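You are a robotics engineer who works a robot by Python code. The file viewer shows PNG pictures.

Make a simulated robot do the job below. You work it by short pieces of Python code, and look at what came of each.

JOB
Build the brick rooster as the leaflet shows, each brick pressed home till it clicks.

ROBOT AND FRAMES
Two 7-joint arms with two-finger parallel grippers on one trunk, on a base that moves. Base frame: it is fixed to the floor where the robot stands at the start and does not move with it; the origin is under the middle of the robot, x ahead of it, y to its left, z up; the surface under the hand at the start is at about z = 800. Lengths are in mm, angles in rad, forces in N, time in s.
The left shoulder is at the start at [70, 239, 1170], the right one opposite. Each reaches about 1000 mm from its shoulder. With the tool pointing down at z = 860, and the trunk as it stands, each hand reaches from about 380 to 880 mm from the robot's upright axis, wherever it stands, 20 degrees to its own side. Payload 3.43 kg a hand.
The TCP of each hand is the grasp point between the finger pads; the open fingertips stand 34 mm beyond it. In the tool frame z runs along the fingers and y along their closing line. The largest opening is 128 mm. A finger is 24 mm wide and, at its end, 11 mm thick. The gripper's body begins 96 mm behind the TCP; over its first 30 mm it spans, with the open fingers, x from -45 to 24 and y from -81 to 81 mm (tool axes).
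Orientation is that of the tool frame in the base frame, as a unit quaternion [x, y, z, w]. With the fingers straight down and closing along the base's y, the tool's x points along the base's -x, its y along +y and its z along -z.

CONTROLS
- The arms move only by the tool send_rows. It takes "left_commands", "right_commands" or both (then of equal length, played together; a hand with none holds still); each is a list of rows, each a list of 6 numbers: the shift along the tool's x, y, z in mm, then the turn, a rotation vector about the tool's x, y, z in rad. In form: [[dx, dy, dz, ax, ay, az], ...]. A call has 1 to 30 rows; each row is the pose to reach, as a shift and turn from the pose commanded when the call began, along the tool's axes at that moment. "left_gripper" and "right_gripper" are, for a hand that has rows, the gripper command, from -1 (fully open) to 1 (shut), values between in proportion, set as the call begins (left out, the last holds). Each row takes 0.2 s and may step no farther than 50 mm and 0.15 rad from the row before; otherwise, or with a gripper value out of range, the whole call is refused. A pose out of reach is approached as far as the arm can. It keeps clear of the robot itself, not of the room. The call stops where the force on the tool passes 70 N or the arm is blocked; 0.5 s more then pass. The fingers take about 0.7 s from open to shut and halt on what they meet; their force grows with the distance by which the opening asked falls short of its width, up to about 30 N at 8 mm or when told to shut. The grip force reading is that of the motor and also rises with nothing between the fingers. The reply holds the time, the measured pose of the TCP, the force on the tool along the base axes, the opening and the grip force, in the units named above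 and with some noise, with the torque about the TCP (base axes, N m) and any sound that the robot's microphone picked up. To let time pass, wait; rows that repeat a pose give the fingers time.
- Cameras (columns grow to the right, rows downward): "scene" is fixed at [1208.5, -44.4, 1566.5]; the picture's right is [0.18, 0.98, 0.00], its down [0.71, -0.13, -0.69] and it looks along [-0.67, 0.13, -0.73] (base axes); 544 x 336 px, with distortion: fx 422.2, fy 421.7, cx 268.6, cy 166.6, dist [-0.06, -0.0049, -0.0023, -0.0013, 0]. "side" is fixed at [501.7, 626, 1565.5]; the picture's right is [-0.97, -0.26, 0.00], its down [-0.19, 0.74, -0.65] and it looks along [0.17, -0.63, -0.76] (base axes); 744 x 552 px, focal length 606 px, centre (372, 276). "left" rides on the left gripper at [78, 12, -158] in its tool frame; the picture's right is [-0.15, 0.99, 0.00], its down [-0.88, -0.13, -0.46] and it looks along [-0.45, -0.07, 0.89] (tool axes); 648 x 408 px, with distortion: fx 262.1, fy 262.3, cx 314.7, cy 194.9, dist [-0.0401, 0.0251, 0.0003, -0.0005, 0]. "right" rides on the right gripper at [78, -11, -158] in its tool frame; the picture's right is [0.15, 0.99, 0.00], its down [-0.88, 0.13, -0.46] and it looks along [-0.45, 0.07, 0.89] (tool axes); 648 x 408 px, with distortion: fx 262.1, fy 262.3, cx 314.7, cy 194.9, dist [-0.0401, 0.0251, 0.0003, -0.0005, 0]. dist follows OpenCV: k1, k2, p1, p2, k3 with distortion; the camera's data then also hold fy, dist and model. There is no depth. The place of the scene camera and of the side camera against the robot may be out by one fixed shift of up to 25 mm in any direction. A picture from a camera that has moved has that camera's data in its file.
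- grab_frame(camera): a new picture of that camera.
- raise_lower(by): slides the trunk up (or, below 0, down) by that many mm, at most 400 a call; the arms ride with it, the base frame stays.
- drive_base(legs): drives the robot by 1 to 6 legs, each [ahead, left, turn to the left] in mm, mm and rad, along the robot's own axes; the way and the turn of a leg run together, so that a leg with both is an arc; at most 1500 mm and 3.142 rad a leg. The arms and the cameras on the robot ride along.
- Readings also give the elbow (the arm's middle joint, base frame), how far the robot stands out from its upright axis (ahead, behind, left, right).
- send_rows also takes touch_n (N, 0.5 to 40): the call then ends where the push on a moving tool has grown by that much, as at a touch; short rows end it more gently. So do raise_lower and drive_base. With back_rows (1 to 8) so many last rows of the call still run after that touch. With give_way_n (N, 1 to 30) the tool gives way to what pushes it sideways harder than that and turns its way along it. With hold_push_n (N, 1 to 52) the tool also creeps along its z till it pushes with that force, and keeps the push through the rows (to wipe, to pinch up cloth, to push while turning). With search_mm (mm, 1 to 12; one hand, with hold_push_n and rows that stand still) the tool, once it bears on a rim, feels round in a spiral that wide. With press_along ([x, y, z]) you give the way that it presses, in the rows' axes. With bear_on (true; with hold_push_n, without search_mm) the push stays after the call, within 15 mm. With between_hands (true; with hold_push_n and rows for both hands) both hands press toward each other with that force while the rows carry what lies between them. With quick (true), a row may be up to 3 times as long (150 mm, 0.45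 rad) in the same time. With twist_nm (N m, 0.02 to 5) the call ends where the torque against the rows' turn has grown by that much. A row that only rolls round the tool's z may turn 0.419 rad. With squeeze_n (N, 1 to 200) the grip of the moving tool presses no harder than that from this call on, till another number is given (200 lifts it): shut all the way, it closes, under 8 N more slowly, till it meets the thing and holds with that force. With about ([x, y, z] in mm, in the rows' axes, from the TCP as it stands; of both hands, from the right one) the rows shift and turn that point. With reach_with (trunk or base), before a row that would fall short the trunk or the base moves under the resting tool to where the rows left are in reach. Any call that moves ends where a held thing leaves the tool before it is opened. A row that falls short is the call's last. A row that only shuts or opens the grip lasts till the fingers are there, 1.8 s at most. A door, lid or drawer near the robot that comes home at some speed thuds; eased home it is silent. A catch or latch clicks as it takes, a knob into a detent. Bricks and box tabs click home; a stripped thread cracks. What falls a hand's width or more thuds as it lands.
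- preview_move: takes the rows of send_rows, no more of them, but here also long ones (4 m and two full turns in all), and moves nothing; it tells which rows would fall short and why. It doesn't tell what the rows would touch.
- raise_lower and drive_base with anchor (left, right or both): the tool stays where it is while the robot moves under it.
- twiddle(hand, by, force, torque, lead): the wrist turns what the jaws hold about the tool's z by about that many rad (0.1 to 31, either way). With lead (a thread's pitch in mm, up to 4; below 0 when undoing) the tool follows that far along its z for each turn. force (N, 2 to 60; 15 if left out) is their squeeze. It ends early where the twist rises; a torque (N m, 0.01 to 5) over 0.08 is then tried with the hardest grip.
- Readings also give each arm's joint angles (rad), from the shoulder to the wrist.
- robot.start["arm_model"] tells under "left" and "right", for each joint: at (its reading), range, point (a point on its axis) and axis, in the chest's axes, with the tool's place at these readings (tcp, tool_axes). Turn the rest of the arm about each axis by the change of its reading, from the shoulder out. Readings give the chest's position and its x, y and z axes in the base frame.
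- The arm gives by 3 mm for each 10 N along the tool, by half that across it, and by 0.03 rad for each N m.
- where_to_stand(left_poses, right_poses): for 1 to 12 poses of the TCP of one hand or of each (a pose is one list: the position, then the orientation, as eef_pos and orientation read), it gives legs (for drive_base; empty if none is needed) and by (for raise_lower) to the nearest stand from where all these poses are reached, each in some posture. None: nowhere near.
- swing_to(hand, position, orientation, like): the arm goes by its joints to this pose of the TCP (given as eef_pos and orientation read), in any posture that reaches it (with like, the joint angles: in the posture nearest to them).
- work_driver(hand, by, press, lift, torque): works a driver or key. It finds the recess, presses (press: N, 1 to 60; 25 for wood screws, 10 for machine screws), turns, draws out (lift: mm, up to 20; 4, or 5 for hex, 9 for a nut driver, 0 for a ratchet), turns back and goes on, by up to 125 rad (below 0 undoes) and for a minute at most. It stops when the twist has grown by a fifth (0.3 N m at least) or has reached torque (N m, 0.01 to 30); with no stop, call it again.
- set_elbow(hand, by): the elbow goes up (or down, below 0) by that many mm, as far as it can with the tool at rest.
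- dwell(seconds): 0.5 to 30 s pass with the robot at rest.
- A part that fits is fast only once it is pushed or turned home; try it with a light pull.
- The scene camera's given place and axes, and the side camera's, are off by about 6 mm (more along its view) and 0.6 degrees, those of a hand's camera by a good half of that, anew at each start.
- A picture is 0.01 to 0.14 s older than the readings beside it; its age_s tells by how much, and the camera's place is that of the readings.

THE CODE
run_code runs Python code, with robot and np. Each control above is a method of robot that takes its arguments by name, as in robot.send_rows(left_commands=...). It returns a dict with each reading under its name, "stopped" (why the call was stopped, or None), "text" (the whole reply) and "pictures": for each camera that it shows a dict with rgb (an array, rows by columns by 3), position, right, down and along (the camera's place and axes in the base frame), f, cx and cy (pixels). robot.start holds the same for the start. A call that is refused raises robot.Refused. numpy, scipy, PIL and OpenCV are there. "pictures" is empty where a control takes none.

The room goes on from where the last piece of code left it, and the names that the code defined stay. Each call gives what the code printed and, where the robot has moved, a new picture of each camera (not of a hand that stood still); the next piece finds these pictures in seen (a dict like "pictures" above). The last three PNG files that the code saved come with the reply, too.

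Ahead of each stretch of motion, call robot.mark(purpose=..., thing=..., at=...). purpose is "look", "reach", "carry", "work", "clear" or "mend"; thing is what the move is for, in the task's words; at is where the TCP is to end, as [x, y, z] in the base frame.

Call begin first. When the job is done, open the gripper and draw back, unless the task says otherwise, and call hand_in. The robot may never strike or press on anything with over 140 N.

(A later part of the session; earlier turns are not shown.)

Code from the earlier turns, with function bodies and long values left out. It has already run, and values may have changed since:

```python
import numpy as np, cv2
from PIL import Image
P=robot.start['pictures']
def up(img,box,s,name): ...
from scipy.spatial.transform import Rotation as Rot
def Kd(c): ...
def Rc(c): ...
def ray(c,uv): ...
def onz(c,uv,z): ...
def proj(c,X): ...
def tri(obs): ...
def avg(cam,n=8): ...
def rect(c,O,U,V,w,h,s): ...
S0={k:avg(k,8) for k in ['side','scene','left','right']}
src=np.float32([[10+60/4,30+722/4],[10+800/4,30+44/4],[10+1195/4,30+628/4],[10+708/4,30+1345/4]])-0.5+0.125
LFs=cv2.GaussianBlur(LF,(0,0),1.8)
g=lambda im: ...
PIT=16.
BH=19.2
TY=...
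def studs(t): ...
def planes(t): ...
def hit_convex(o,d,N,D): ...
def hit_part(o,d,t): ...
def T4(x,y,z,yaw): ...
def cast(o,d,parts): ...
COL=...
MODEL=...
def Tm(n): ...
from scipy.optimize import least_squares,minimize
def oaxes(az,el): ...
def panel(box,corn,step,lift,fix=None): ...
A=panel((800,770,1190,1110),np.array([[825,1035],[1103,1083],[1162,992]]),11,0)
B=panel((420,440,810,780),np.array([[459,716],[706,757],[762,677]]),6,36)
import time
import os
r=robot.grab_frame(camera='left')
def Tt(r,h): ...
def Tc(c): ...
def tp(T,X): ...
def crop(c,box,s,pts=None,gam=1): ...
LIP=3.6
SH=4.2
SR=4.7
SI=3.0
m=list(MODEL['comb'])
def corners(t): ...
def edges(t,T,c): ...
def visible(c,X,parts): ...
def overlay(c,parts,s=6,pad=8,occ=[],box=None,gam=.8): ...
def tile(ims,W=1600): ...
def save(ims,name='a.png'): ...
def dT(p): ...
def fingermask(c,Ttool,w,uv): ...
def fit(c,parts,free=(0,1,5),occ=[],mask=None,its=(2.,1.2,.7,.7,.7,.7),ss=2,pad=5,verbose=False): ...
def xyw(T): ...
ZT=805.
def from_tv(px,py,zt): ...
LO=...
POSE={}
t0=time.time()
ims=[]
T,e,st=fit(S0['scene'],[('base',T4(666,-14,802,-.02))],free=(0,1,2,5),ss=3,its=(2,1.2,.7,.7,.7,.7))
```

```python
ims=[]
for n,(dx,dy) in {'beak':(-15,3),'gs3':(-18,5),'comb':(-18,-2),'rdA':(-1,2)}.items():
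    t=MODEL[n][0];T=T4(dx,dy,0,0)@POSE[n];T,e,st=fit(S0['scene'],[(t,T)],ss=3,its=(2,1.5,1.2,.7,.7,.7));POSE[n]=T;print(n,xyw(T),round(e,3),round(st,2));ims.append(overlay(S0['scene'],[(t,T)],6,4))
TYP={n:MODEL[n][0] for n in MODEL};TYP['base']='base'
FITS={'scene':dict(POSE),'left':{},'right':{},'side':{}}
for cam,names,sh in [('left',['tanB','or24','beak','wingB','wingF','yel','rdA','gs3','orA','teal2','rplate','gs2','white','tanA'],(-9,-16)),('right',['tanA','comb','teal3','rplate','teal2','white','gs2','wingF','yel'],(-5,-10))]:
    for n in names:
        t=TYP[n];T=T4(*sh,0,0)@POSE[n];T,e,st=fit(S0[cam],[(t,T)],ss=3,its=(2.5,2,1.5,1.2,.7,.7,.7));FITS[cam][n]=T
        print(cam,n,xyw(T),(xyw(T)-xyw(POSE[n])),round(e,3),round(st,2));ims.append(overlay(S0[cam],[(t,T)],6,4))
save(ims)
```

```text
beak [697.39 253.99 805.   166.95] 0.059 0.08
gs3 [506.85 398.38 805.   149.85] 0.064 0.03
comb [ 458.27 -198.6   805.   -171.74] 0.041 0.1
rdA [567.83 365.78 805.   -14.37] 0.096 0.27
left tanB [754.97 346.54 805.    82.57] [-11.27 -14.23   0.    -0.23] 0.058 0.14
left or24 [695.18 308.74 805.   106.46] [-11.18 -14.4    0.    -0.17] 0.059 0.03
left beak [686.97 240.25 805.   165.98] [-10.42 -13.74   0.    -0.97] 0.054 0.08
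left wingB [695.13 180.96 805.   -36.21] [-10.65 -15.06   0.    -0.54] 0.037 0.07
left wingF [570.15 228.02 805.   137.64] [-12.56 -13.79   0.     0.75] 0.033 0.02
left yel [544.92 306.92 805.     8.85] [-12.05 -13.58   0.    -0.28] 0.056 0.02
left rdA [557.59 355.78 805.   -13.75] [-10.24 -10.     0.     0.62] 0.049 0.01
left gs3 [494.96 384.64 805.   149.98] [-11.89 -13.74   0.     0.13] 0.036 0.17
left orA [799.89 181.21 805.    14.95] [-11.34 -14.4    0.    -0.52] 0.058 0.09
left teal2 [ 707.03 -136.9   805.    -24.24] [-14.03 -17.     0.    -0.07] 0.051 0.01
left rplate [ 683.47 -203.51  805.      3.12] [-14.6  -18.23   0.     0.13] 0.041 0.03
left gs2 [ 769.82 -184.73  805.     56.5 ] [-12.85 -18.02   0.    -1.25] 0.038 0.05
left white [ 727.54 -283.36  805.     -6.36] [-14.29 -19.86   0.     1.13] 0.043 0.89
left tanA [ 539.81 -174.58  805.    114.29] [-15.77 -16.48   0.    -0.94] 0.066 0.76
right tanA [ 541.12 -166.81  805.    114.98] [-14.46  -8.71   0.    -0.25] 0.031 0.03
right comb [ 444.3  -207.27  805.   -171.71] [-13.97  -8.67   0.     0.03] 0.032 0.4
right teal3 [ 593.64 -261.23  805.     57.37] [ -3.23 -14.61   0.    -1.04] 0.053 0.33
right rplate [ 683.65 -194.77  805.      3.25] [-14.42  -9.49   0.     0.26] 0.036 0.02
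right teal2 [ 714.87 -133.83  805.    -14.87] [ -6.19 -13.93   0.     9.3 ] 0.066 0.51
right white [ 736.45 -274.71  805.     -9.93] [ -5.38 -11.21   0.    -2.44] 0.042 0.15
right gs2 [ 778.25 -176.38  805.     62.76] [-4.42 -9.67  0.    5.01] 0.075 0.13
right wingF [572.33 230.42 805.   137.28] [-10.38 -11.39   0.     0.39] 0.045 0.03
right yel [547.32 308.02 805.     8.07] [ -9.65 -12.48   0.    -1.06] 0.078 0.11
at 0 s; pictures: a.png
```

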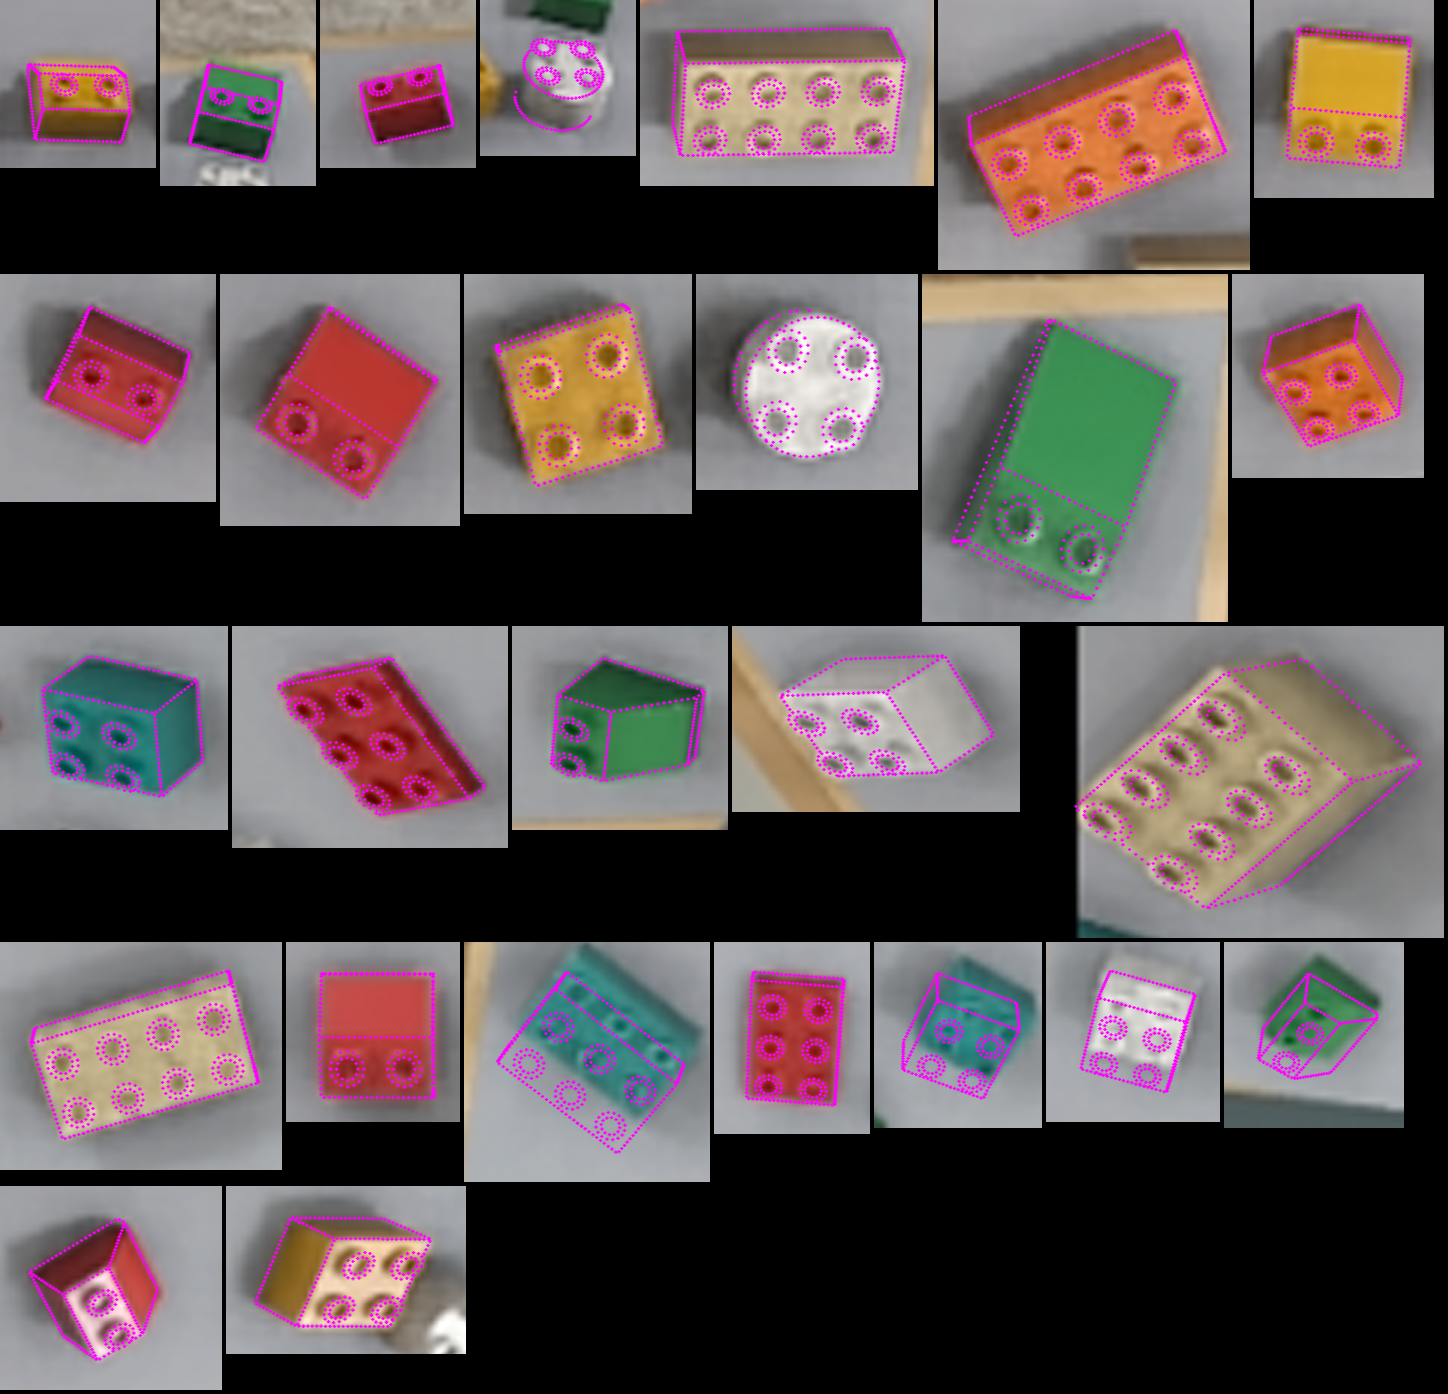

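```python
ims=[]
def refit(cam,n,T):
    t=TYP[n];T,e,st=fit(S0[cam],[(t,T)],ss=3,its=(1.5,1.2,.7,.7,.7,.7));FITS[cam][n]=T
    print(cam,n,xyw(T),(xyw(T)-xyw(POSE[n])),round(e,3),round(st,2));ims.append(overlay(S0[cam],[(t,T)],6,4));return T
POSE['rdA']=refit('scene','rdA',T4(2,4,0,0)@POSE['rdA'])
for n in ['teal3','teal2','white','gs2']: refit('right',n,T4(-14.4,-9.3,0,0)@POSE[n])
# side camera: first guess from clicked top centres
for n,uv in {'brown':(175,418),'tanB':(230,447),'or24':(284,432),'orA':(247,339),'rdB':(259,278),'blue':(278,254),'orB':(302,227),'rdA':(376,492),'yel':(394,457)}.items():
    X=onz(S0['side'],uv,ZT+21)[0];T=POSE[n].copy();T[:2,3]=X[:2];refit('side',n,T)
save(ims)
```

```text
scene rdA [568.83 368.33 805.   -13.16] [1.   2.55 0.   1.21] 0.087 0.25
right teal3 [ 581.53 -255.45  805.     57.9 ] [-15.34  -8.83   0.    -0.51] 0.03 0.02
right teal2 [ 706.72 -129.49  805.    -23.62] [-14.34  -9.59   0.     0.55] 0.028 0.04
right white [ 726.37 -272.86  805.     -7.56] [-15.46  -9.36   0.    -0.07] 0.028 0.08
right gs2 [ 769.13 -175.46  805.     56.82] [-13.54  -8.75   0.    -0.93] 0.049 0.09
side brown [855.08 325.12 805.   -15.19] [  1.24 -16.35   0.    -0.19] 0.073 0.01
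side tanB [767.11 344.75 805.    82.77] [  0.87 -16.02   0.    -0.03] 0.078 0.02
side or24 [706.76 307.18 805.   106.21] [  0.4  -15.96   0.    -0.42] 0.099 0.01
side orA [811.75 179.44 805.    15.42] [  0.52 -16.17   0.    -0.05] 0.072 0.03
side rdB [837.86  65.45 805.   -20.29] [  0.8  -17.15   0.     2.67] 0.123 0.04
side blue [828.48   6.24 805.    -6.45] [  0.07 -17.1    0.     0.26] 0.119 0.03
side orB [809.98 -62.18 805.     4.19] [ -0.19 -17.44   0.     0.78] 0.103 0.04
side rdA [569.27 353.34 805.   -13.88] [  0.44 -14.99   0.    -0.72] 0.08 0.01
side yel [557.14 304.6  805.     9.1 ] [  0.17 -15.9    0.    -0.03] 0.112 0.05
at 0 s; pictures: a.png
```

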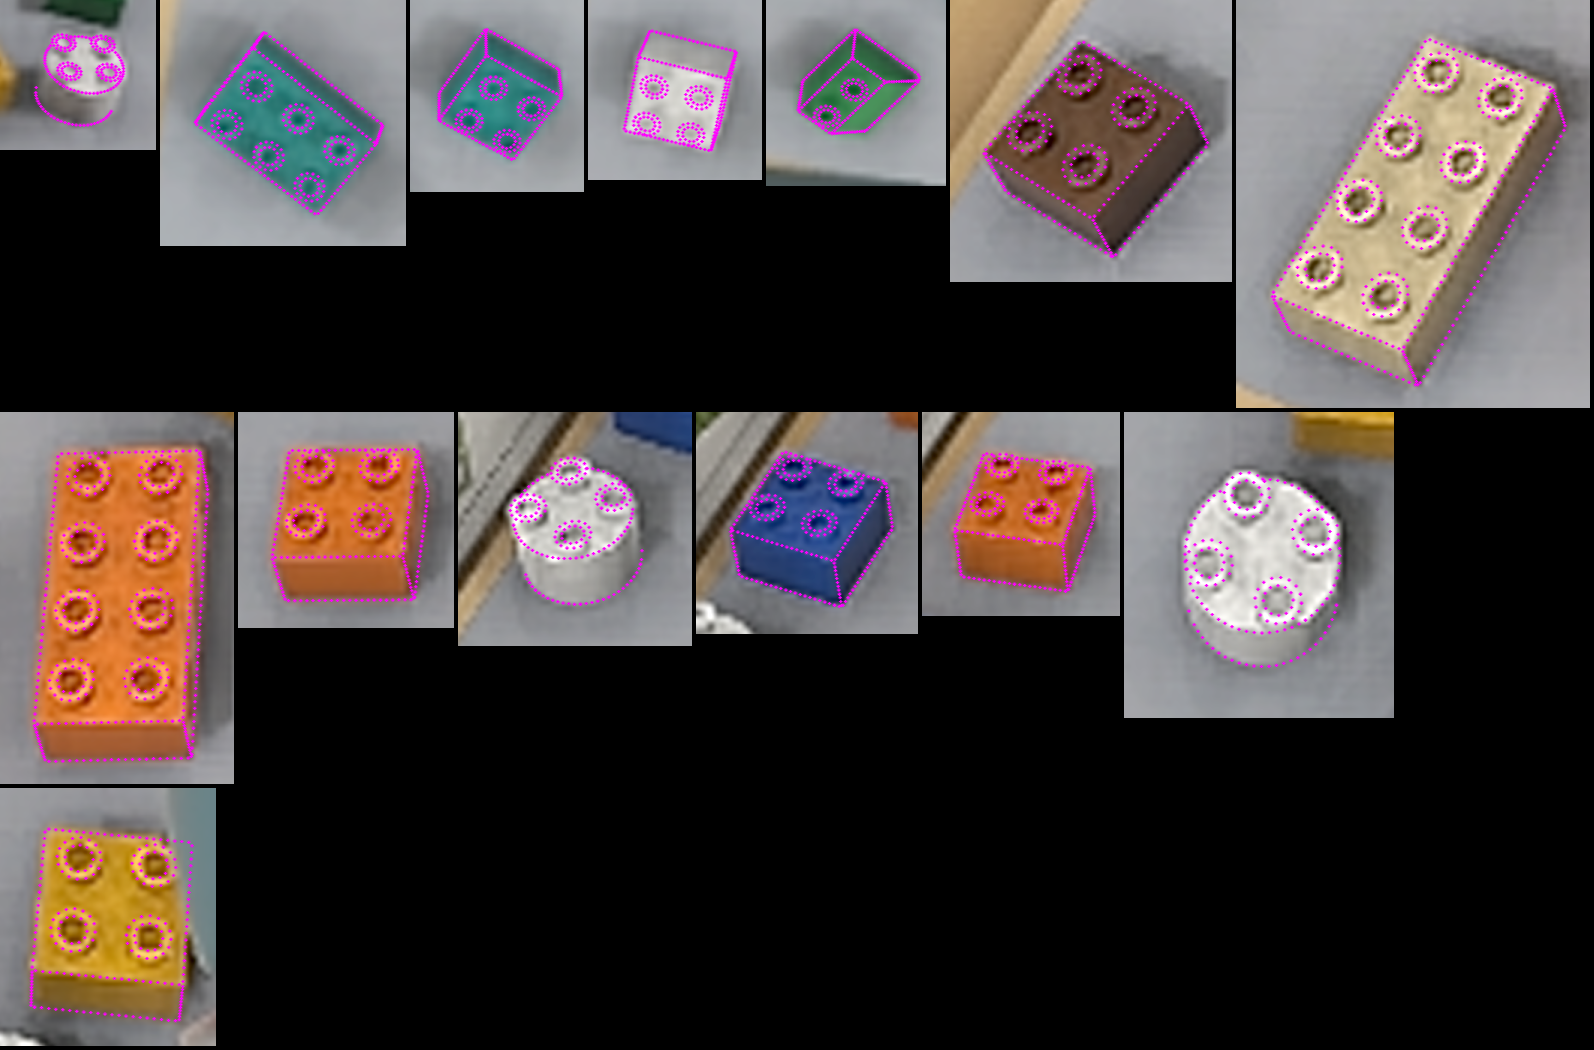

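```python
for i in range(4):
    c=robot.grab_frame(camera='left')['pictures']['left'];print(c['position'],c['right'],c['along'],c['age_s'])
MOUNT0={h:np.linalg.inv(Tt(robot.start,h))@Tc(P[h]) for h in['left','right']}
def setcam(c,T):
    c=dict(c);c['position']=T[:3,3].copy();c['right'],c['down'],c['along']=T[:3,0].copy(),T[:3,1].copy(),T[:3,2].copy();return c
def d6(p):
    T=np.eye(4);T[:3,:3]=Rot.from_rotvec(p[3:6]).as_matrix();T[:3,3]=p[:3];return T
def kp(t):
    nx,ny,h,k=TY[t];return np.array([[a*nx*6,b*ny*6,h*.85] for a in(-1,1) for b in(-1,1)])
OBS=[]  # (camera name, raw camera, thing, pixel points, weight)
for cam in FITS:
    for n,T in FITS[cam].items():
        if (cam,n) in [('scene','rdA'),('left','white'),('left','tanA')]: continue
        c={k:v for k,v in S0[cam].items() if k!='rgb'};OBS.append((cam,c,n,proj(c,tp(T,kp(TYP[n]))),1.))
def c2(u,v,oy=0): return [170+(u-2)/5,110+(v-oy-2)/5]
TIP={'left':np.array([c2(301,291),c2(341,418),c2(1146,172),c2(1144,308)]),'right':np.array([c2(299,873,700),c2(302,1005,700),c2(1119,990,700),c2(1080,1116,700)])}
TIPX=np.array([[11.4,-64,34],[-11.4,-64,34],[11.4,64,34],[-11.4,64,34]])
CAMS=['left','right','scene','side'];DEL={k:np.zeros(6) for k in CAMS};HELD=[]
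def bundle(show=True):
    global ZT
    names=sorted({o[2] for o in OBS});
    p0=np.r_[np.concatenate([DEL[k] for k in CAMS]),ZT,np.concatenate([[POSE[n][0,3],POSE[n][1,3],np.arctan2(POSE[n][1,0],POSE[n][0,0])] for n in names])]
    TC=[Tc(o[1]) for o in OBS]
    def res(p,parts=False):
        D={k:d6(p[6*i:6*i+6]) for i,k in enumerate(CAMS)};z=p[24];B={n:T4(p[25+3*i],p[26+3*i],z,p[27+3*i]) for i,n in enumerate(names)};R=[]
        for (cam,c,n,uv,w),T in zip(OBS,TC): R.append((proj(setcam(c,T@D[cam]),tp(B[n],kp(TYP[n])))-uv).ravel()*w/.4)
        for h in TIP: R.append((proj(setcam(S0[h],MOUNT0[h]@D[h]),TIPX)-TIP[h]).ravel()/.6)
        for i,k in enumerate(CAMS): R.append(p[6*i:6*i+6]/(np.r_[[2.5]*3,[.005]*3] if i<2 else np.r_[[15]*3,[.01]*3]))
        return R if parts else np.concatenate(R)
    s=least_squares(res,p0,loss='soft_l1',x_scale='jac',max_nfev=15);p=s.x;sd=np.sqrt(np.diag(np.linalg.inv(s.jac.T@s.jac)))
    for i,k in enumerate(CAMS): DEL[k]=p[6*i:6*i+6]
    ZT=p[24]
    for i,n in enumerate(names): POSE[n]=T4(p[25+3*i],p[26+3*i],ZT,p[27+3*i])
    if show:
        for i,k in enumerate(CAMS): print(k,DEL[k][:3],DEL[k][3:]*1000,'sd',sd[6*i:6*i+3],sd[6*i+3:6*i+6]*1000)
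        print('ZT',ZT,sd[24]);R=res(p,True)
        print([(o[0],o[2],round(float(np.sqrt((r**2).mean())*.4),2)) for o,r in zip(OBS,R) if np.sqrt((r**2).mean())*.4>.35]);print([r*.6 for r in R[len(OBS):len(OBS)+2]])
bundle()
for n in POSE: print(n,xyw(POSE[n]))
def cal(cam,c): return setcam(c,Tc(c)@d6(DEL[cam]))
sd_,sc_=cal('side',S0['side']),cal('scene',S0['scene'])
LA=tri([(sd_,src[0]),(sc_,(70+1560/4,120+782/4))]);print(LA,onz(sd_,src[2:],ZT-5))
```

```text
[ 498.6  285.4 1218.9] [0.145 0.989 0.001] [ 0.45  -0.065 -0.89 ] 0.028
[ 498.6  285.4 1218.9] [0.145 0.989 0.001] [ 0.45  -0.065 -0.89 ] 0.028
[ 498.6  285.4 1218.9] [0.145 0.989 0.001] [ 0.45  -0.065 -0.89 ] 0.028
[ 498.6  285.4 1218.9] [0.145 0.989 0.001] [ 0.45  -0.065 -0.89 ] 0.028
left [3.534 1.89  3.168] [-12.715  23.212  -4.782] sd [2.769 2.66  2.705] [6.928 3.958 3.843]
right [2.227 2.745 0.243] [-15.103   5.019   2.879] sd [1.2   2.811 1.464] [8.642 4.589 3.749]
scene [-0.09  -0.039  0.094] [ 0.046 -0.1    0.152] sd [4.796 4.168 3.615] [3.346 4.265 3.406]
side [-1.462  8.    -9.883] [-4.182 -1.839 -0.775] sd [5.383 4.007 3.678] [3.184 5.402 4.708]
ZT 804.7682719753461 3.2773850280775667
[('left', 'or24', 0.6), ('left', 'beak', 0.4), ('left', 'wingB', 0.8), ('left', 'wingF', 1.52), ('left', 'yel', 1.71), ('left', 'rdA', 0.88), ('left', 'gs3', 2.17), ('left', 'teal2', 0.54), ('left', 'rplate', 0.95), ('left', 'gs2', 0.73), ('right', 'tanA', 1.54), ('right', 'comb', 1.81), ('right', 'teal3', 1.87), ('right', 'rplate', 1.08), ('right', 'teal2', 0.78), ('right', 'white', 1.44), ('right', 'gs2', 0.67), ('right', 'wingF', 0.61), ('right', 'yel', 0.85), ('side', 'rdB', 0.39), ('side', 'orB', 0.4), ('side', 'rdA', 0.69)]
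[array([ -7.748,  -5.799,  -7.555,  -4.933, -10.175,  -4.267,  -9.721,  -3.402]), array([-0.222, -3.11 , -0.694, -1.921, -1.228, -4.056, -1.028, -3.878])]
brown [853.87 341.24 804.77 -15.04]
orA [811.01 195.33 804.77  15.44]
rdB [836.93  82.38 804.77 -22.53]
tanB [766.04 360.44 804.77  82.8 ]
or24 [705.85 322.75 804.77 106.53]
beak [697.13 253.53 804.77 166.8 ]
wingB [705.63 195.53 804.77 -35.72]
wingF [582.09 241.48 804.77 137.07]
yel [556.12 320.05 804.77   9.09]
rdA [567.71 367.43 804.77 -13.08]
gs3 [505.4  397.68 804.77 149.91]
blue [828.09  23.13 804.77  -6.67]
orB [809.81 -44.95 804.77   3.49]
gs2 [ 782.33 -166.92  804.77   57.61]
teal2 [ 720.41 -120.16  804.77  -24.15]
rplate [ 697.38 -185.53  804.77    3.01]
white [ 741.43 -263.87  804.77   -7.49]
teal3 [ 596.17 -247.12  804.77   58.4 ]
tanA [ 554.82 -158.59  804.77  115.21]
comb [ 457.09 -199.24  804.77 -171.74]
base [668.64 -16.09 804.77  -1.51]
(array([1039.356,  232.236, 1063.381]), [1.2679874142450993, 1.2679874142449714]) [[ 841.73  -173.145  799.768]
 [ 887.55   248.642  799.768]]
at 0 s; pictures: none, as the robot has not moved
```

```python
def gn(res,p,steps,n=6,hub=2.):
    for it in range(n):
        r=res(p);J=np.stack([(res(p+np.eye(len(p))[i]*steps[i])-r)/steps[i] for i in range(len(p))],1)
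        w=np.ones(len(r)) if it<2 else 1/np.maximum(1,np.abs(r)/hub)
        Hm=(J*w[:,None]).T@J;p=p-np.linalg.solve(Hm,(J*w[:,None]).T@r)
    return p,np.sqrt(np.diag(np.linalg.inv(Hm)))
def bundle(show=True):
    global ZT
    names=sorted({o[2] for o in OBS});
    p0=np.r_[np.concatenate([DEL[k] for k in CAMS]),ZT,np.concatenate([[POSE[n][0,3],POSE[n][1,3],np.arctan2(POSE[n][1,0],POSE[n][0,0])] for n in names])]
    TC=[Tc(o[1]) for o in OBS]
    def res(p,parts=False):
        D={k:d6(p[6*i:6*i+6]) for i,k in enumerate(CAMS)};z=p[24];B={n:T4(p[25+3*i],p[26+3*i],z,p[27+3*i]) for i,n in enumerate(names)};R=[]
        for (cam,c,n,uv,w),T in zip(OBS,TC): R.append((proj(setcam(c,T@D[cam]),tp(B[n],kp(TYP[n])))-uv).ravel()*w/.4)
        for h in TIP: R.append((proj(setcam(S0[h],MOUNT0[h]@D[h]),TIPX)-TIP[h]).ravel()/.6)
        for i,k in enumerate(CAMS): R.append(p[6*i:6*i+6]/(np.r_[[2.5]*3,[.005]*3] if i<2 else np.r_[[15]*3,[.01]*3]))
        return R if parts else np.concatenate(R)
    p,sd=gn(res,p0,np.full(len(p0),1e-4),4)
    for i,k in enumerate(CAMS): DEL[k]=p[6*i:6*i+6]
    ZT=p[24]
    for i,n in enumerate(names): POSE[n]=T4(p[25+3*i],p[26+3*i],ZT,p[27+3*i])
    if show:
        for i,k in enumerate(CAMS): print(k,DEL[k][:3],DEL[k][3:]*1000,'sd',sd[6*i:6*i+3],sd[6*i+3:6*i+6]*1000)
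        print('ZT',ZT,sd[24]);R=res(p,True)
        print([(o[0],o[2],round(float(np.sqrt((r**2).mean())*.4),2)) for o,r in zip(OBS,R) if np.sqrt((r**2).mean())*.4>.35]);print([r*.6 for r in R[len(OBS):len(OBS)+2]])
bundle()
for n in POSE: print(n,xyw(POSE[n]))
sd_,sc_=cal('side',S0['side']),cal('scene',S0['scene'])
LA=tri([(sd_,src[0]),(sc_,(70+1560/4,120+782/4))]);print(LA,onz(sd_,src[2:],ZT-5))
```

```text
left [0.471 0.523 5.969] [-0.459  6.225  0.222] sd [0.4   0.612 0.623] [2.718 1.464 1.699]
right [3.339 4.149 1.232] [ 4.612 -2.802 -2.701] sd [0.449 0.625 0.643] [2.557 1.528 1.552]
scene [-5.184 -2.422 13.228] [ 3.277 -5.118  6.301] sd [2.238 2.219 1.16 ] [1.978 2.213 1.349]
side [7.494 3.815 4.465] [-4.693  0.331  0.351] sd [3.494 2.29  1.51 ] [2.337 3.877 2.782]
ZT 804.4721705181619 1.1107479850765993
[]
[array([-0.078, -0.566,  0.043,  0.365, -0.574, -0.461, -0.143,  0.76 ]), array([ 0.754, -0.215,  0.051,  0.992, -0.039, -0.379,  0.144, -0.035])]
brown [843.35 329.17 804.47 -15.24]
orA [800.23 185.33 804.47  15.24]
rdB [825.56  73.17 804.47 -21.58]
tanB [756.28 348.65 804.47  82.66]
or24 [696.67 311.38 804.47 106.35]
beak [688.27 243.31 804.47 166.29]
wingB [696.32 185.26 804.47 -36.03]
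wingF [573.22 231.25 804.47 137.44]
yel [548.25 308.96 804.47   8.85]
rdA [560.44 357.26 804.47 -13.78]
gs3 [498.57 385.95 804.47 150.06]
blue [816.38  14.65 804.47  -6.67]
orB [797.94 -52.8  804.47   3.71]
gs2 [ 770.24 -173.76  804.47   57.06]
teal2 [ 708.56 -127.35  804.47  -24.02]
rplate [ 685.45 -192.59  804.47    3.09]
white [ 728.63 -270.59  804.47   -7.52]
teal3 [ 583.84 -253.62  804.47   58.1 ]
tanA [ 543.18 -165.04  804.47  115.07]
comb [ 446.13 -205.54  804.47 -171.7 ]
base [657.19 -24.24 804.47  -1.63]
(array([1027.221,  221.869, 1060.182]), [0.333708491087651, 0.33370849108784445]) [[ 829.909 -179.151  799.472]
 [ 876.199  237.859  799.472]]
at 0 s; pictures: none, as the robot has not moved
```

```python
ST=dict(robot.start);LOG=[]
R0=Rot.from_quat([0,1,0,0]).as_matrix()
def toolT(p,psi):
    T=np.eye(4);T[:3,:3]=Rot.from_euler('z',psi).as_matrix()@R0;T[:3,3]=p;return T
PSI={'left':0.,'right':0.}
def psi_of(T,near):
    a=np.arctan2(-T[0,1],T[1,1]);return a+2*np.pi*np.round((near-a)/(2*np.pi))
def row(T0,T,near=None):
    D=np.linalg.inv(T0)@T;rv=Rot.from_matrix(D[:3,:3]).as_rotvec()
    if near is not None and np.linalg.norm(rv)>1:
        alt=rv*(1-2*np.pi/np.linalg.norm(rv))
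        if np.linalg.norm(alt-near)<np.linalg.norm(rv-near): rv=alt
    return np.r_[D[:3,3],rv]
def curve(p0,p1,zc,a,b):
    """up by a, over at height zc with round corners, down by b"""
    p0=np.array(p0,float);p1=np.array(p1,float);A=p0+[0,0,a];B=p1+[0,0,b]
    z0=max(zc,A[2]) if a>0 else p0[2];z1=max(zc,B[2]) if b>0 else p1[2]
    C0=np.r_[p0[:2],z0];C1=np.r_[p1[:2],z1];L=np.linalg.norm(C1-C0);u=(C1-C0)/max(L,1e-6)
    r0=min(L*.5,max(2.2*(z0-A[2]),25)) if a>0 else 0;r1=min(L*.5,max(2.2*(z1-B[2]),25)) if b>0 else 0
    t=np.linspace(0,1,60)[:,None];bz=lambda P,Q,R:(1-t)**2*P+2*t*(1-t)*Q+t*t*R
    X=np.vstack([p0+(A-p0)*t,bz(A,C0,C0+u*r0),C0+u*r0+(C1-u*r1-C0-u*r0)*t,bz(C1-u*r1,C1,B),B+(p1-B)*t])
    s=np.r_[0,np.cumsum(np.linalg.norm(np.diff(X,axis=0),axis=1))];f=np.clip((s-s[59])/max(s[240]-s[59],1e-6),0,1)
    return X,s,.5*f+.5*f*f*(3-2*f)
def plan(h,p1,psi1,zc=0,a=0,b=0,vmax=44,vend=14,T0=None,tilt=None):
    T0=Tt(ST,h) if T0 is None else T0;psi0=psi_of(T0,PSI[h]);X,s,f=curve(T0[:3,3],p1,zc,a,b)
    v=np.minimum(vmax,np.minimum(np.sqrt(16**2+2*12*s),np.sqrt((vend*.6)**2+2*7*(s[-1]-s))));ds=np.diff(s);df=np.diff(f)*abs(psi1-psi0)
    dt=np.maximum(ds/v[1:],df/.14)+1e-9;tt=np.r_[0,np.cumsum(dt)];n=max(1,int(np.ceil(tt[-1])))
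    E0=Rot.from_matrix(T0[:3,:3]@toolT([0,0,0],psi0)[:3,:3].T).as_rotvec();E1=np.zeros(3) if tilt is None else tilt
    Ts=[]
    for k in range(1,n+1):
        q=tt[-1]*k/n;ff=np.interp(q,tt,f);T=toolT([np.interp(q,tt,X[:,i]) for i in range(3)],psi0+(psi1-psi0)*ff)
        T[:3,:3]=Rot.from_rotvec(E0*(1-ff)+E1*ff).as_matrix()@T[:3,:3];Ts.append(T)
    return Ts
def rows_of(T0,Ts):
    out=[];near=np.zeros(3)
    for T in Ts: r=row(T0,T,near);near=r[3:];out.append([float(x) for x in r])
    return out
def gcmd(w): return float(1-2*w/128)
def report(r,h):
    T=Tt(r,h);print(f"t={r['clock']} {h} pos",np.array(r[h+'_eef_pos']),'psi %.2f'%np.degrees(psi_of(T,PSI[h])),'zaxis',(T[:2,2]*1000).round(1),'F',r[h+'_ft_force'],'M',r[h+'_wrist_torque'],'w',r[h+'_grip_width'],r[h+'_gripper_force'],'stopped',r['stopped'])
    extra=[l for l in r['text'].split('\n') if not l.startswith(('left_','right_','clock','trunk','robot x','stands','chest'))]
    if extra: print('   ',extra)
def send(d,grip={},**kw):
    """d: hand -> list of poses"""
    global ST
    n=max(len(v) for v in d.values());args={}
    for h,Ts in d.items():
        Ts=list(Ts)+[Ts[-1]]*(n-len(Ts));args[h+'_commands']=rows_of(Tt(ST,h),Ts)
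        if h in grip: args[h+'_gripper']=grip[h]
    r=robot.send_rows(**args,**kw);ST=r;LOG.append(r['text'])
    for h,Ts in d.items():
        for T in Ts: PSI[h]=psi_of(T,PSI[h])
        PSI[h]=psi_of(Tt(r,h),PSI[h]);report(r,h)
    return r
D=np.radians
def seqprev(h,seq):
    T0=Tt(ST,h);Ts=[];last=PSI[h];lp=T0[:3,3]
    for p,a in seq:
        a=D(a);p=np.array(p,float)
        if abs(a-last)>2.5: Ts.append(toolT((p+lp)/2,(a+last)/2))
        Ts.append(toolT(p,a));last=a;lp=p
    r=robot.preview_move(**{h+'_commands':rows_of(T0,Ts)});print(h,len(Ts),r['text'])
z=845
seqprev('right',[((543,-165,z),-65),((625,-23,z+5),-2),((584,-254,z),-122),((617,-23,z+43),-2),((798,-53,z),4),((816,15,z),-7),((593,-22,z+62),-2)])
seqprev('right',[((584,-254,z),58)])
seqprev('right',[((770,-174,z),-123),((625,-23,z+62),-182),((709,-127,z),-204),((729,-271,z),-188),((446,-205,z),-172),((689,-25,z+110),-182)])
seqprev('left',[((756,349,z),83),((689,-25,z+5),-2),((560,357,z),76),((593,-54,z+5),88),((826,73,z),-22),((720,-58,z+5),88),((843,329,z),-15)])
seqprev('left',[((688,243,z),-14),((713,-26,z+90),178),((499,386,z),150),((605,-22,z+100),178)])
```

```text
right 7 right hand would fall short: row 6 (row 6: the arm is stretched; short by 42.0 mm and 0.122 rad; another posture of the arm reaches the last pose; with reach_with the robot looks for a place from which the rows are in reach)
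right 1 right hand would fall short: row 1 (row 1: joint 7 at its end (1 is at the shoulder); short by 21.0 mm and 0.07 rad; another posture of the arm reaches the last pose; with reach_with the robot looks for a place from which the rows are in reach)
right 6 every row is in reach
left 7 left hand would fall short: row 5, 6, 7 (row 5: joint 7 at its end (1 is at the shoulder); short by 15.0 mm and 0.105 rad; no clear posture reaches the last pose from here; it does with the base 100.0 mm ahead and 0.0 to the left; it does with the tool turned by [0.262, -0.454, 0.0] rad about the base axes; with reach_with the robot looks for a place from which the rows are in reach)
left 5 every row is in reach
at 0 s; pictures: scene, side
```

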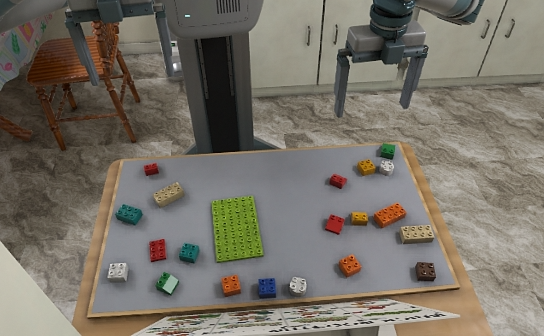

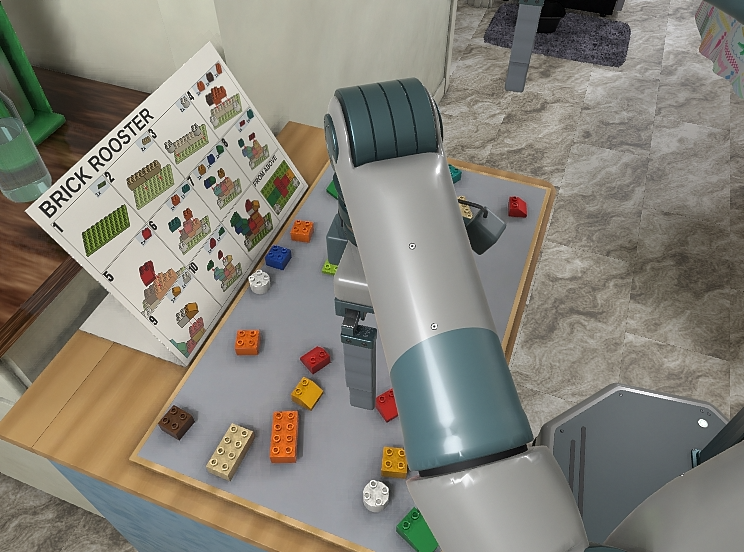

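```python
def pq(p,a):
    T=toolT(p,D(a));return [float(x) for x in np.r_[p,Rot.from_matrix(T[:3,:3]).as_quat()]]
Lp=[pq((843,329,845),-15),pq((843,329,900),-15),pq((826,73,845),-22),pq((720,-58,850),88),pq((499,386,845),150),pq((713,-26,935),178),pq((548,309,845),9),pq((593,-54,850),88)]
Rp=[pq((816,15,845),-7),pq((816,15,900),-7),pq((446,-205,845),-172),pq((446,-205,900),-172),pq((543,-165,845),-65),pq((689,-25,960),-182),pq((593,-22,910),-2)]
print(robot.where_to_stand(left_poses=Lp,right_poses=Rp)['text'])
rc=cal('right',S0['right']);lc=cal('left',S0['left'])
for z in (0,150,250,300): print(z,onz(rc,[(340,27),(400,37),(420,0),(322,0)],z)[:,:2].round().tolist(),onz(sd_,[(612,383),(545,425),(531,445),(715,400)],z)[:,:2].round().tolist())
print('table near edge',onz(rc,[(260,31),(400,70),(620,137)],800),onz(lc,[(0,22),(420,8)],800))
print('base corner tri',tri([(rc,(400,36)),(sd_,(545,424))]),tri([(rc,(340,27)),(sd_,(612,383))]))
save([crop(S0['right'],(200,0,520,120),5),crop(S0['side'],(440,330,744,552),4)])
```

```text
legs: None
by: None
0 [[261.0, -103.0], [258.0, 160.0], [119.0, 203.0], [179.0, -194.0]] [[46.0, -433.0], [225.0, -248.0], [258.0, -178.0], [-241.0, -451.0]]
150 [[279.0, -112.0], [277.0, 120.0], [154.0, 159.0], [207.0, -193.0]] [[89.0, -331.0], [251.0, -164.0], [280.0, -101.0], [-170.0, -348.0]]
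250 [[291.0, -118.0], [289.0, 94.0], [177.0, 129.0], [225.0, -192.0]] [[118.0, -264.0], [268.0, -108.0], [296.0, -49.0], [-123.0, -279.0]]
300 [[297.0, -122.0], [295.0, 81.0], [188.0, 114.0], [234.0, -191.0]] [[132.0, -230.0], [277.0, -80.0], [303.0, -24.0], [-100.0, -244.0]]
table near edge [[ 382.191 -282.143  800.   ]
 [ 404.572  -36.652  800.   ]
 [ 455.571  418.858  800.   ]] [[ 400.754 -112.15   800.   ]
 [ 458.1    434.901  800.   ]]
base corner tri (array([314.112,  28.408, 497.465]), [2.802283775024812, 2.8022837750247334]) (array([ 251.95 , -117.136,  479.411]), [68.12112383762957, 68.1211238376296])
at 0 s; pictures: scene, side, a.png
```

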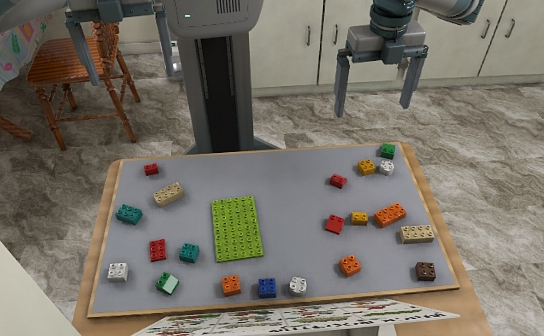

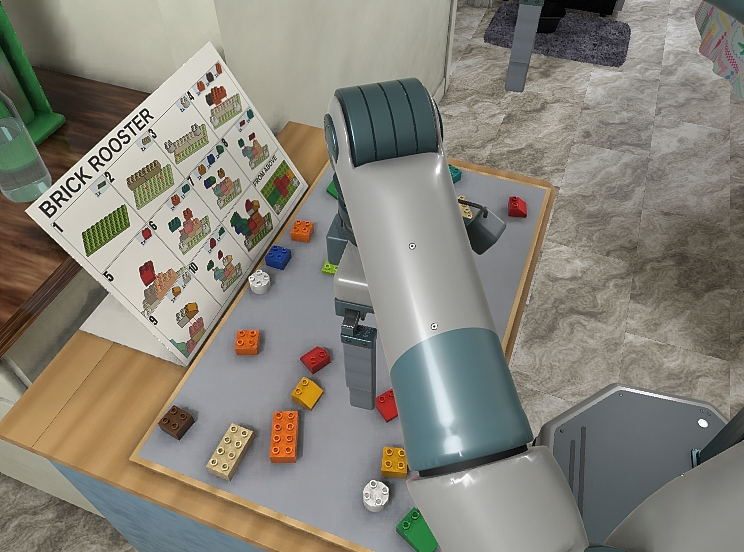

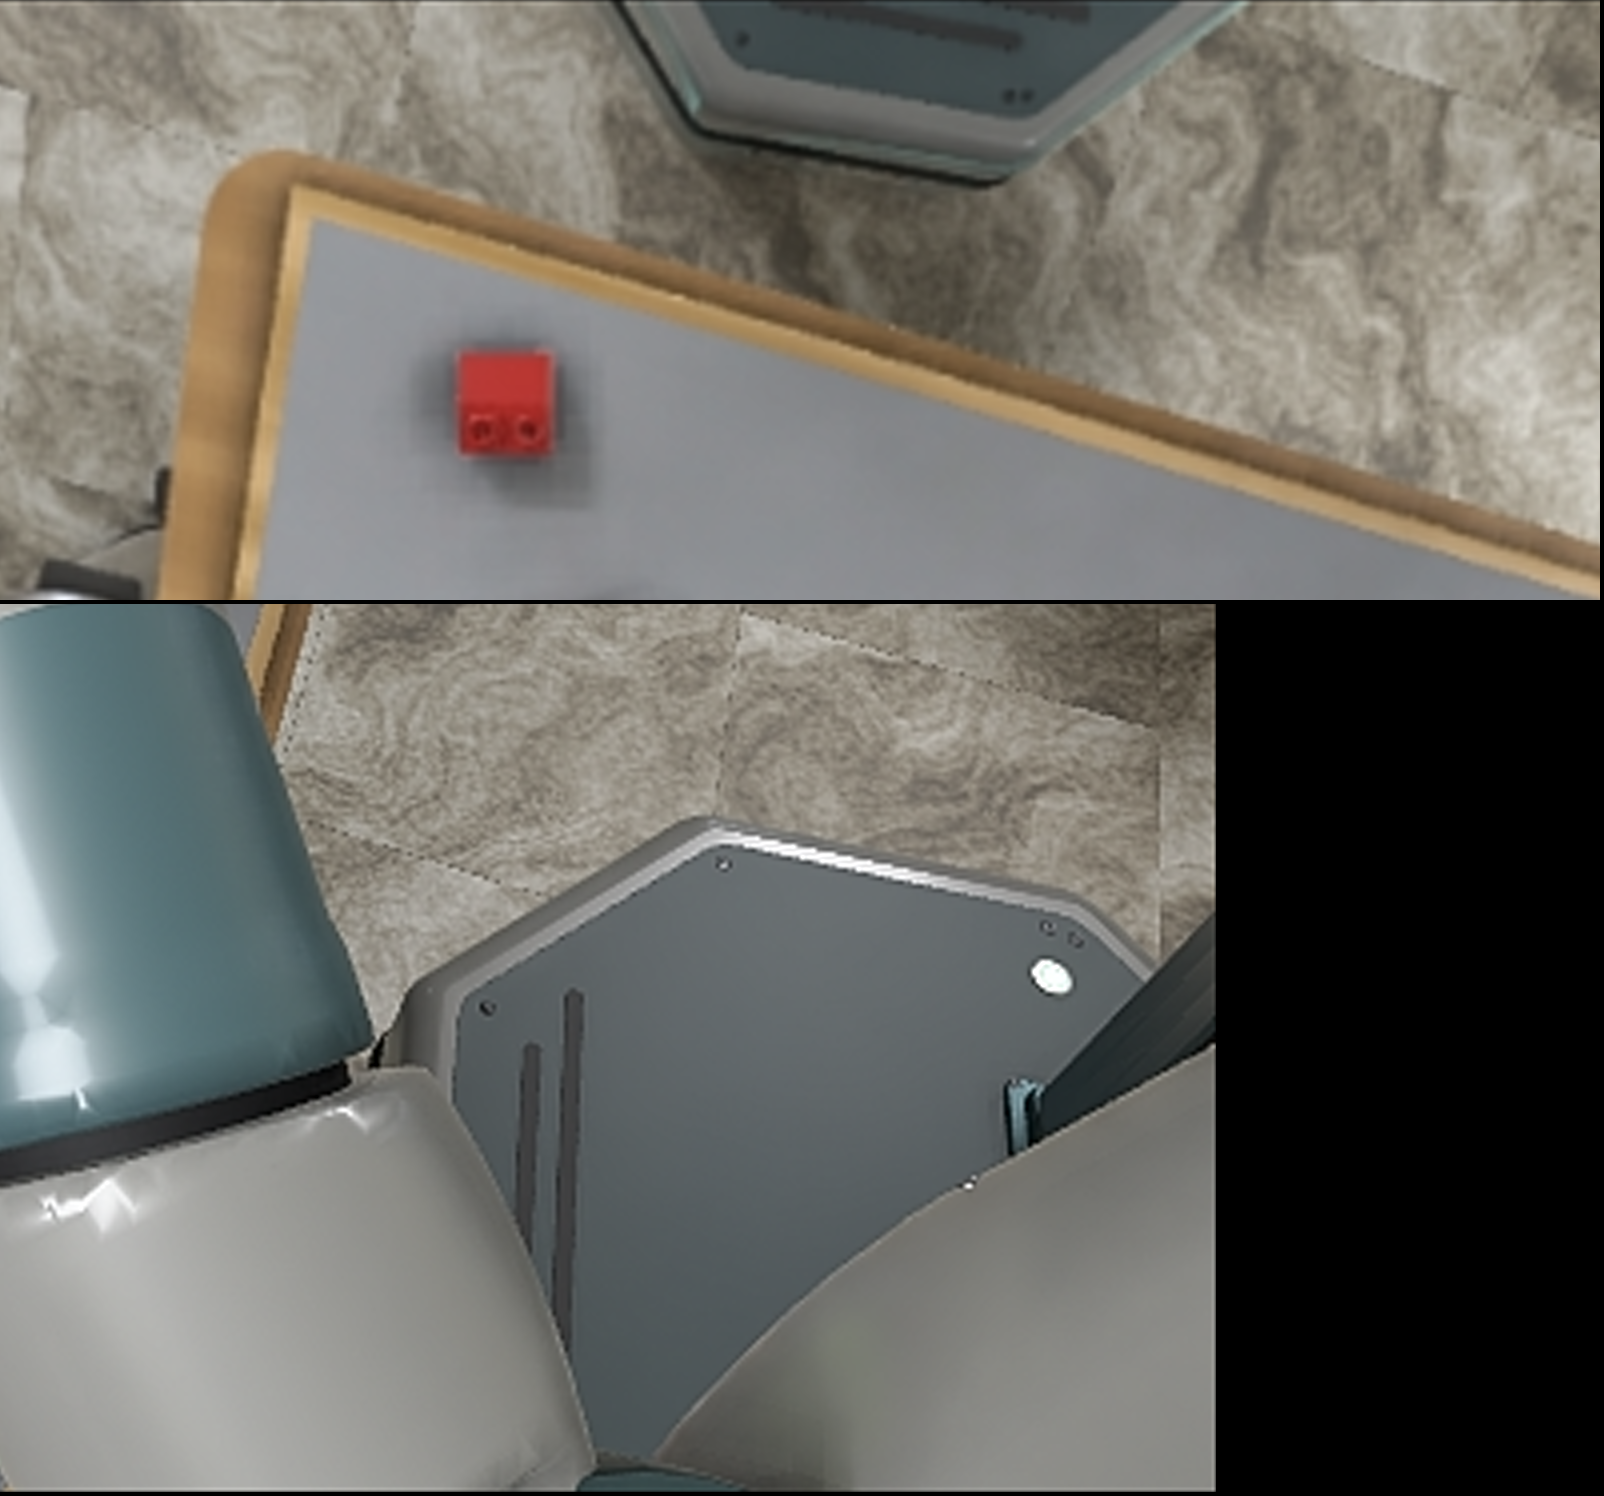

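```python
def sp(h,seq,dx,dy=0): seqprev(h,[((p[0]-dx,p[1]-dy,p[2]),a) for p,a in seq])
for dx in (50,70):
    print('dx',dx)
    sp('right',[((543,-165,z),-65),((625,-23,z+5),-2),((584,-254,z),-122),((617,-23,z+43),-2),((798,-53,z),4),((816,15,z),-7),((593,-22,z+62),-2)],dx)
    sp('right',[((770,-174,z),-123),((625,-23,z+62),-182),((709,-127,z),-204),((729,-271,z),-188),((446,-205,z),-172),((689,-25,z+110),-182)],dx)
    sp('left',[((756,349,z),83),((689,-25,z+5),-2),((560,357,z),76),((593,-54,z+5),88),((826,73,z),-22),((720,-58,z+5),88),((843,329,z),-15),((625,-23,z+24),-2)],dx)
    sp('left',[((688,243,z),-14),((713,-26,z+90),178),((499,386,z),150),((605,-22,z+100),178)],dx)
```

```text
dx 50
right 7 right hand would fall short: row 2, 3, 4, 5, 6, 7 (row 2: the arm is stretched; short by 145.0 mm and 0.96 rad; the last pose is in reach with the trunk moved by -100.0 mm; with reach_with the robot looks for a place from which the rows are in reach)
right 6 right hand would fall short: row 1, 2, 3, 4, 5, 6 (row 1: the arm is stretched; short by 167.0 mm and 0.419 rad; the last pose is in reach with the trunk moved by -150.0 mm; with reach_with the robot looks for a place from which the rows are in reach)
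left 8 left hand would fall short: row 1, 2, 3, 4, 5, 6, 7, 8 (row 1: the arm is stretched; short by 172.0 mm and 0.332 rad; the last pose is in reach with the trunk moved by -200.0 mm; with reach_with the robot looks for a place from which the rows are in reach)
left 5 left hand would fall short: row 1, 2, 3, 4 (row 1: joint 7 at its end (1 is at the shoulder); short by 112.0 mm and 0.035 rad; another posture of the arm reaches the last pose; with reach_with the robot looks for a place from which the rows are in reach)
dx 70
right 7 right hand would fall short: row 2, 3, 4, 5, 6, 7 (row 2: the arm is stretched; short by 117.0 mm and 0.768 rad; another posture of the arm reaches the last pose; with reach_with the robot looks for a place from which the rows are in reach)
right 6 right hand would fall short: row 1, 2, 3, 4, 5, 6 (row 1: the arm is stretched; short by 149.0 mm and 0.384 rad; the last pose is in reach with the trunk moved by -150.0 mm; with reach_with the robot looks for a place from which the rows are in reach)
left 8 left hand would fall short: row 1, 2, 3, 4, 5, 6, 7, 8 (row 1: the arm is stretched; short by 155.0 mm and 0.297 rad; the last pose is in reach with the trunk moved by -200.0 mm; with reach_with the robot looks for a place from which the rows are in reach)
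left 5 left hand would fall short: row 1, 2, 3, 4 (row 1: joint 7 at its end (1 is at the shoulder); short by 95.0 mm and 0.035 rad; another posture of the arm reaches the last pose; with reach_with the robot looks for a place from which the rows are in reach)
at 0 s; pictures: scene, side
```

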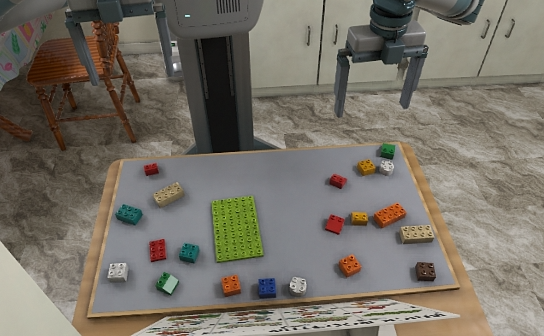

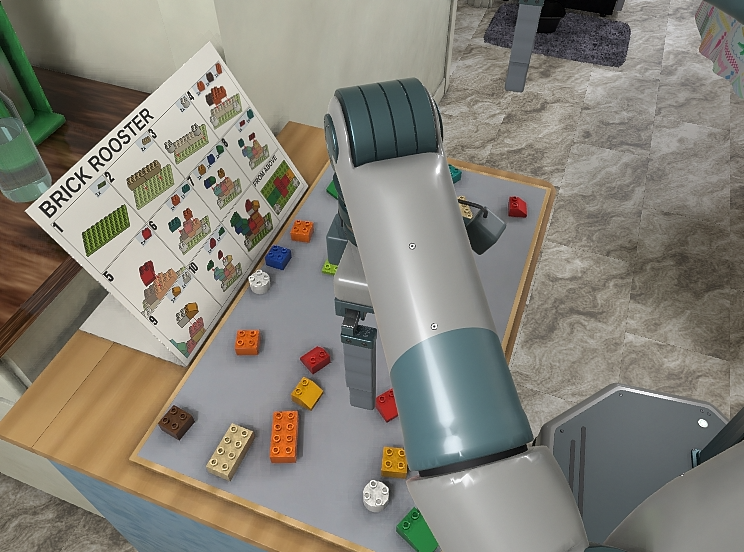

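```python
def allprev(dx,dy=0,z=845):
    print('dx',dx,dy)
    sp('right',[((543,-165,z),-65),((625,-23,z+5),-2),((584,-254,z),-122),((617,-23,z+43),-2),((798,-53,z),4),((816,15,z),-7),((593,-22,z+62),-2)],dx,dy)
    sp('right',[((770,-174,z),-123),((625,-23,z+62),-182),((709,-127,z),-204),((729,-271,z),-188),((446,-205,z),-172),((689,-25,z+110),-182)],dx,dy)
    sp('left',[((756,349,z),83),((689,-25,z+5),-2),((560,357,z),76),((593,-54,z+5),88),((826,73,z),-22),((720,-58,z+5),88),((843,329,z),-15),((625,-23,z+24),-2)],dx,dy)
    sp('left',[((688,243,z),-14),((713,-26,z+90),178),((499,386,z),150),((605,-22,z+100),178)],dx,dy)
allprev(50);allprev(70)
```

```text
dx 50 0
right 7 every row is in reach
right 6 every row is in reach
left 8 left hand would fall short: row 7 (row 7: joint 7 at its end (1 is at the shoulder); short by 9.0 mm and 0.035 rad; another posture of the arm reaches the last pose; with reach_with the robot looks for a place from which the rows are in reach)
left 5 every row is in reach
dx 70 0
right 7 every row is in reach
right 6 every row is in reach
left 8 every row is in reach
left 5 every row is in reach
at 0 s; pictures: scene, side
```

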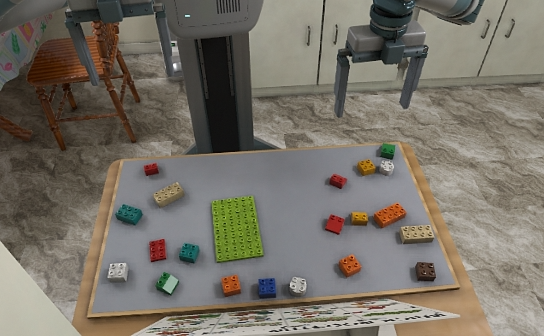

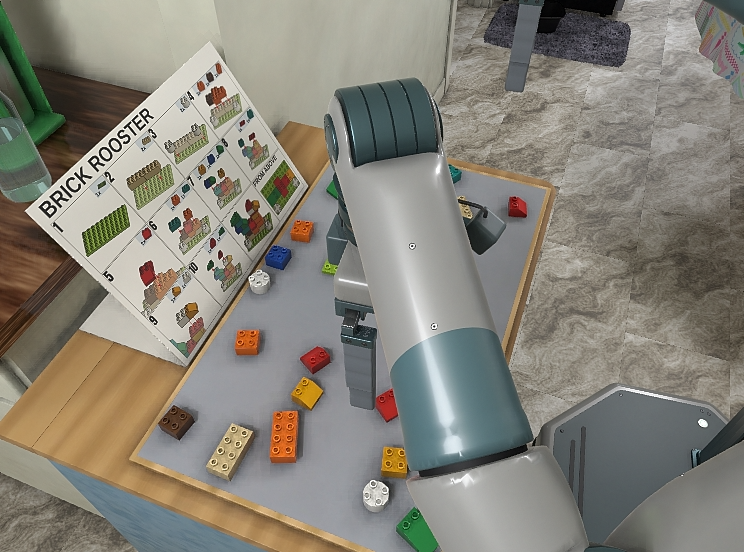

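```python
robot.mark(purpose='reach',thing='the bricks on the table',at=[565,-176,1143])
r=robot.drive_base(legs=[[72,0,0]]);ST=r;print(r['text'])
for h in ['left','right']:
    c=robot.grab_frame(camera=h)['pictures'][h];print((np.linalg.inv(Tt(ST,h))@Tc(c))[:3]-MOUNT0[h][:3])
```

```text
clock: 1.9
left_eef_pos: [646.7, 276.7, 1061.0]
left_orientation: [0.001, 1.0, -0.001, 0.0]
left_ft_force: [-1.0, -1.0, 0.8]
left_wrist_torque: [-0.01, 0.0, 0.03]
left_grip_width: 128.1
left_gripper_force: 0.1
left_joint angles: [1.489, 0.796, -1.087, 1.85, -1.51, 1.993, -2.089]
left_elbow: [464.7, 523.5, 1156.0]
right_eef_pos: [562.3, -175.7, 1142.9]
right_orientation: [0.0, 1.0, 0.0, 0.0]
right_ft_force: [0.0, 0.4, 0.9]
right_wrist_torque: [0.01, 0.02, 0.01]
right_grip_width: 128.0
right_gripper_force: 0.1
right_joint angles: [1.691, 0.642, -1.1, 2.014, -1.227, 2.009, -1.669]
right_elbow: [497.5, -472.0, 1227.1]
trunk travel left (down, up): [-650.0, 290.0]
robot x, y, heading: [72.6, 0.9, 0.001]
stands out: [630.0, 299.0, 610.0, 553.0]
chest position: [76.5, 0.5, 1170.8]
chest axes: [[1.0, -0.0019, -0.0036], [0.0019, 1.0, -0.0003], [0.0036, 0.0003, 1.0]]
[[-0.001  0.     0.    -0.781]
 [-0.    -0.    -0.002  0.053]
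 [ 0.002 -0.     0.     2.4  ]]
[[ 0.001 -0.     0.001 -1.142]
 [-0.     0.001  0.001 -1.558]
 [-0.001  0.     0.     1.342]]
at 2 s; pictures: scene, right, left, side
```

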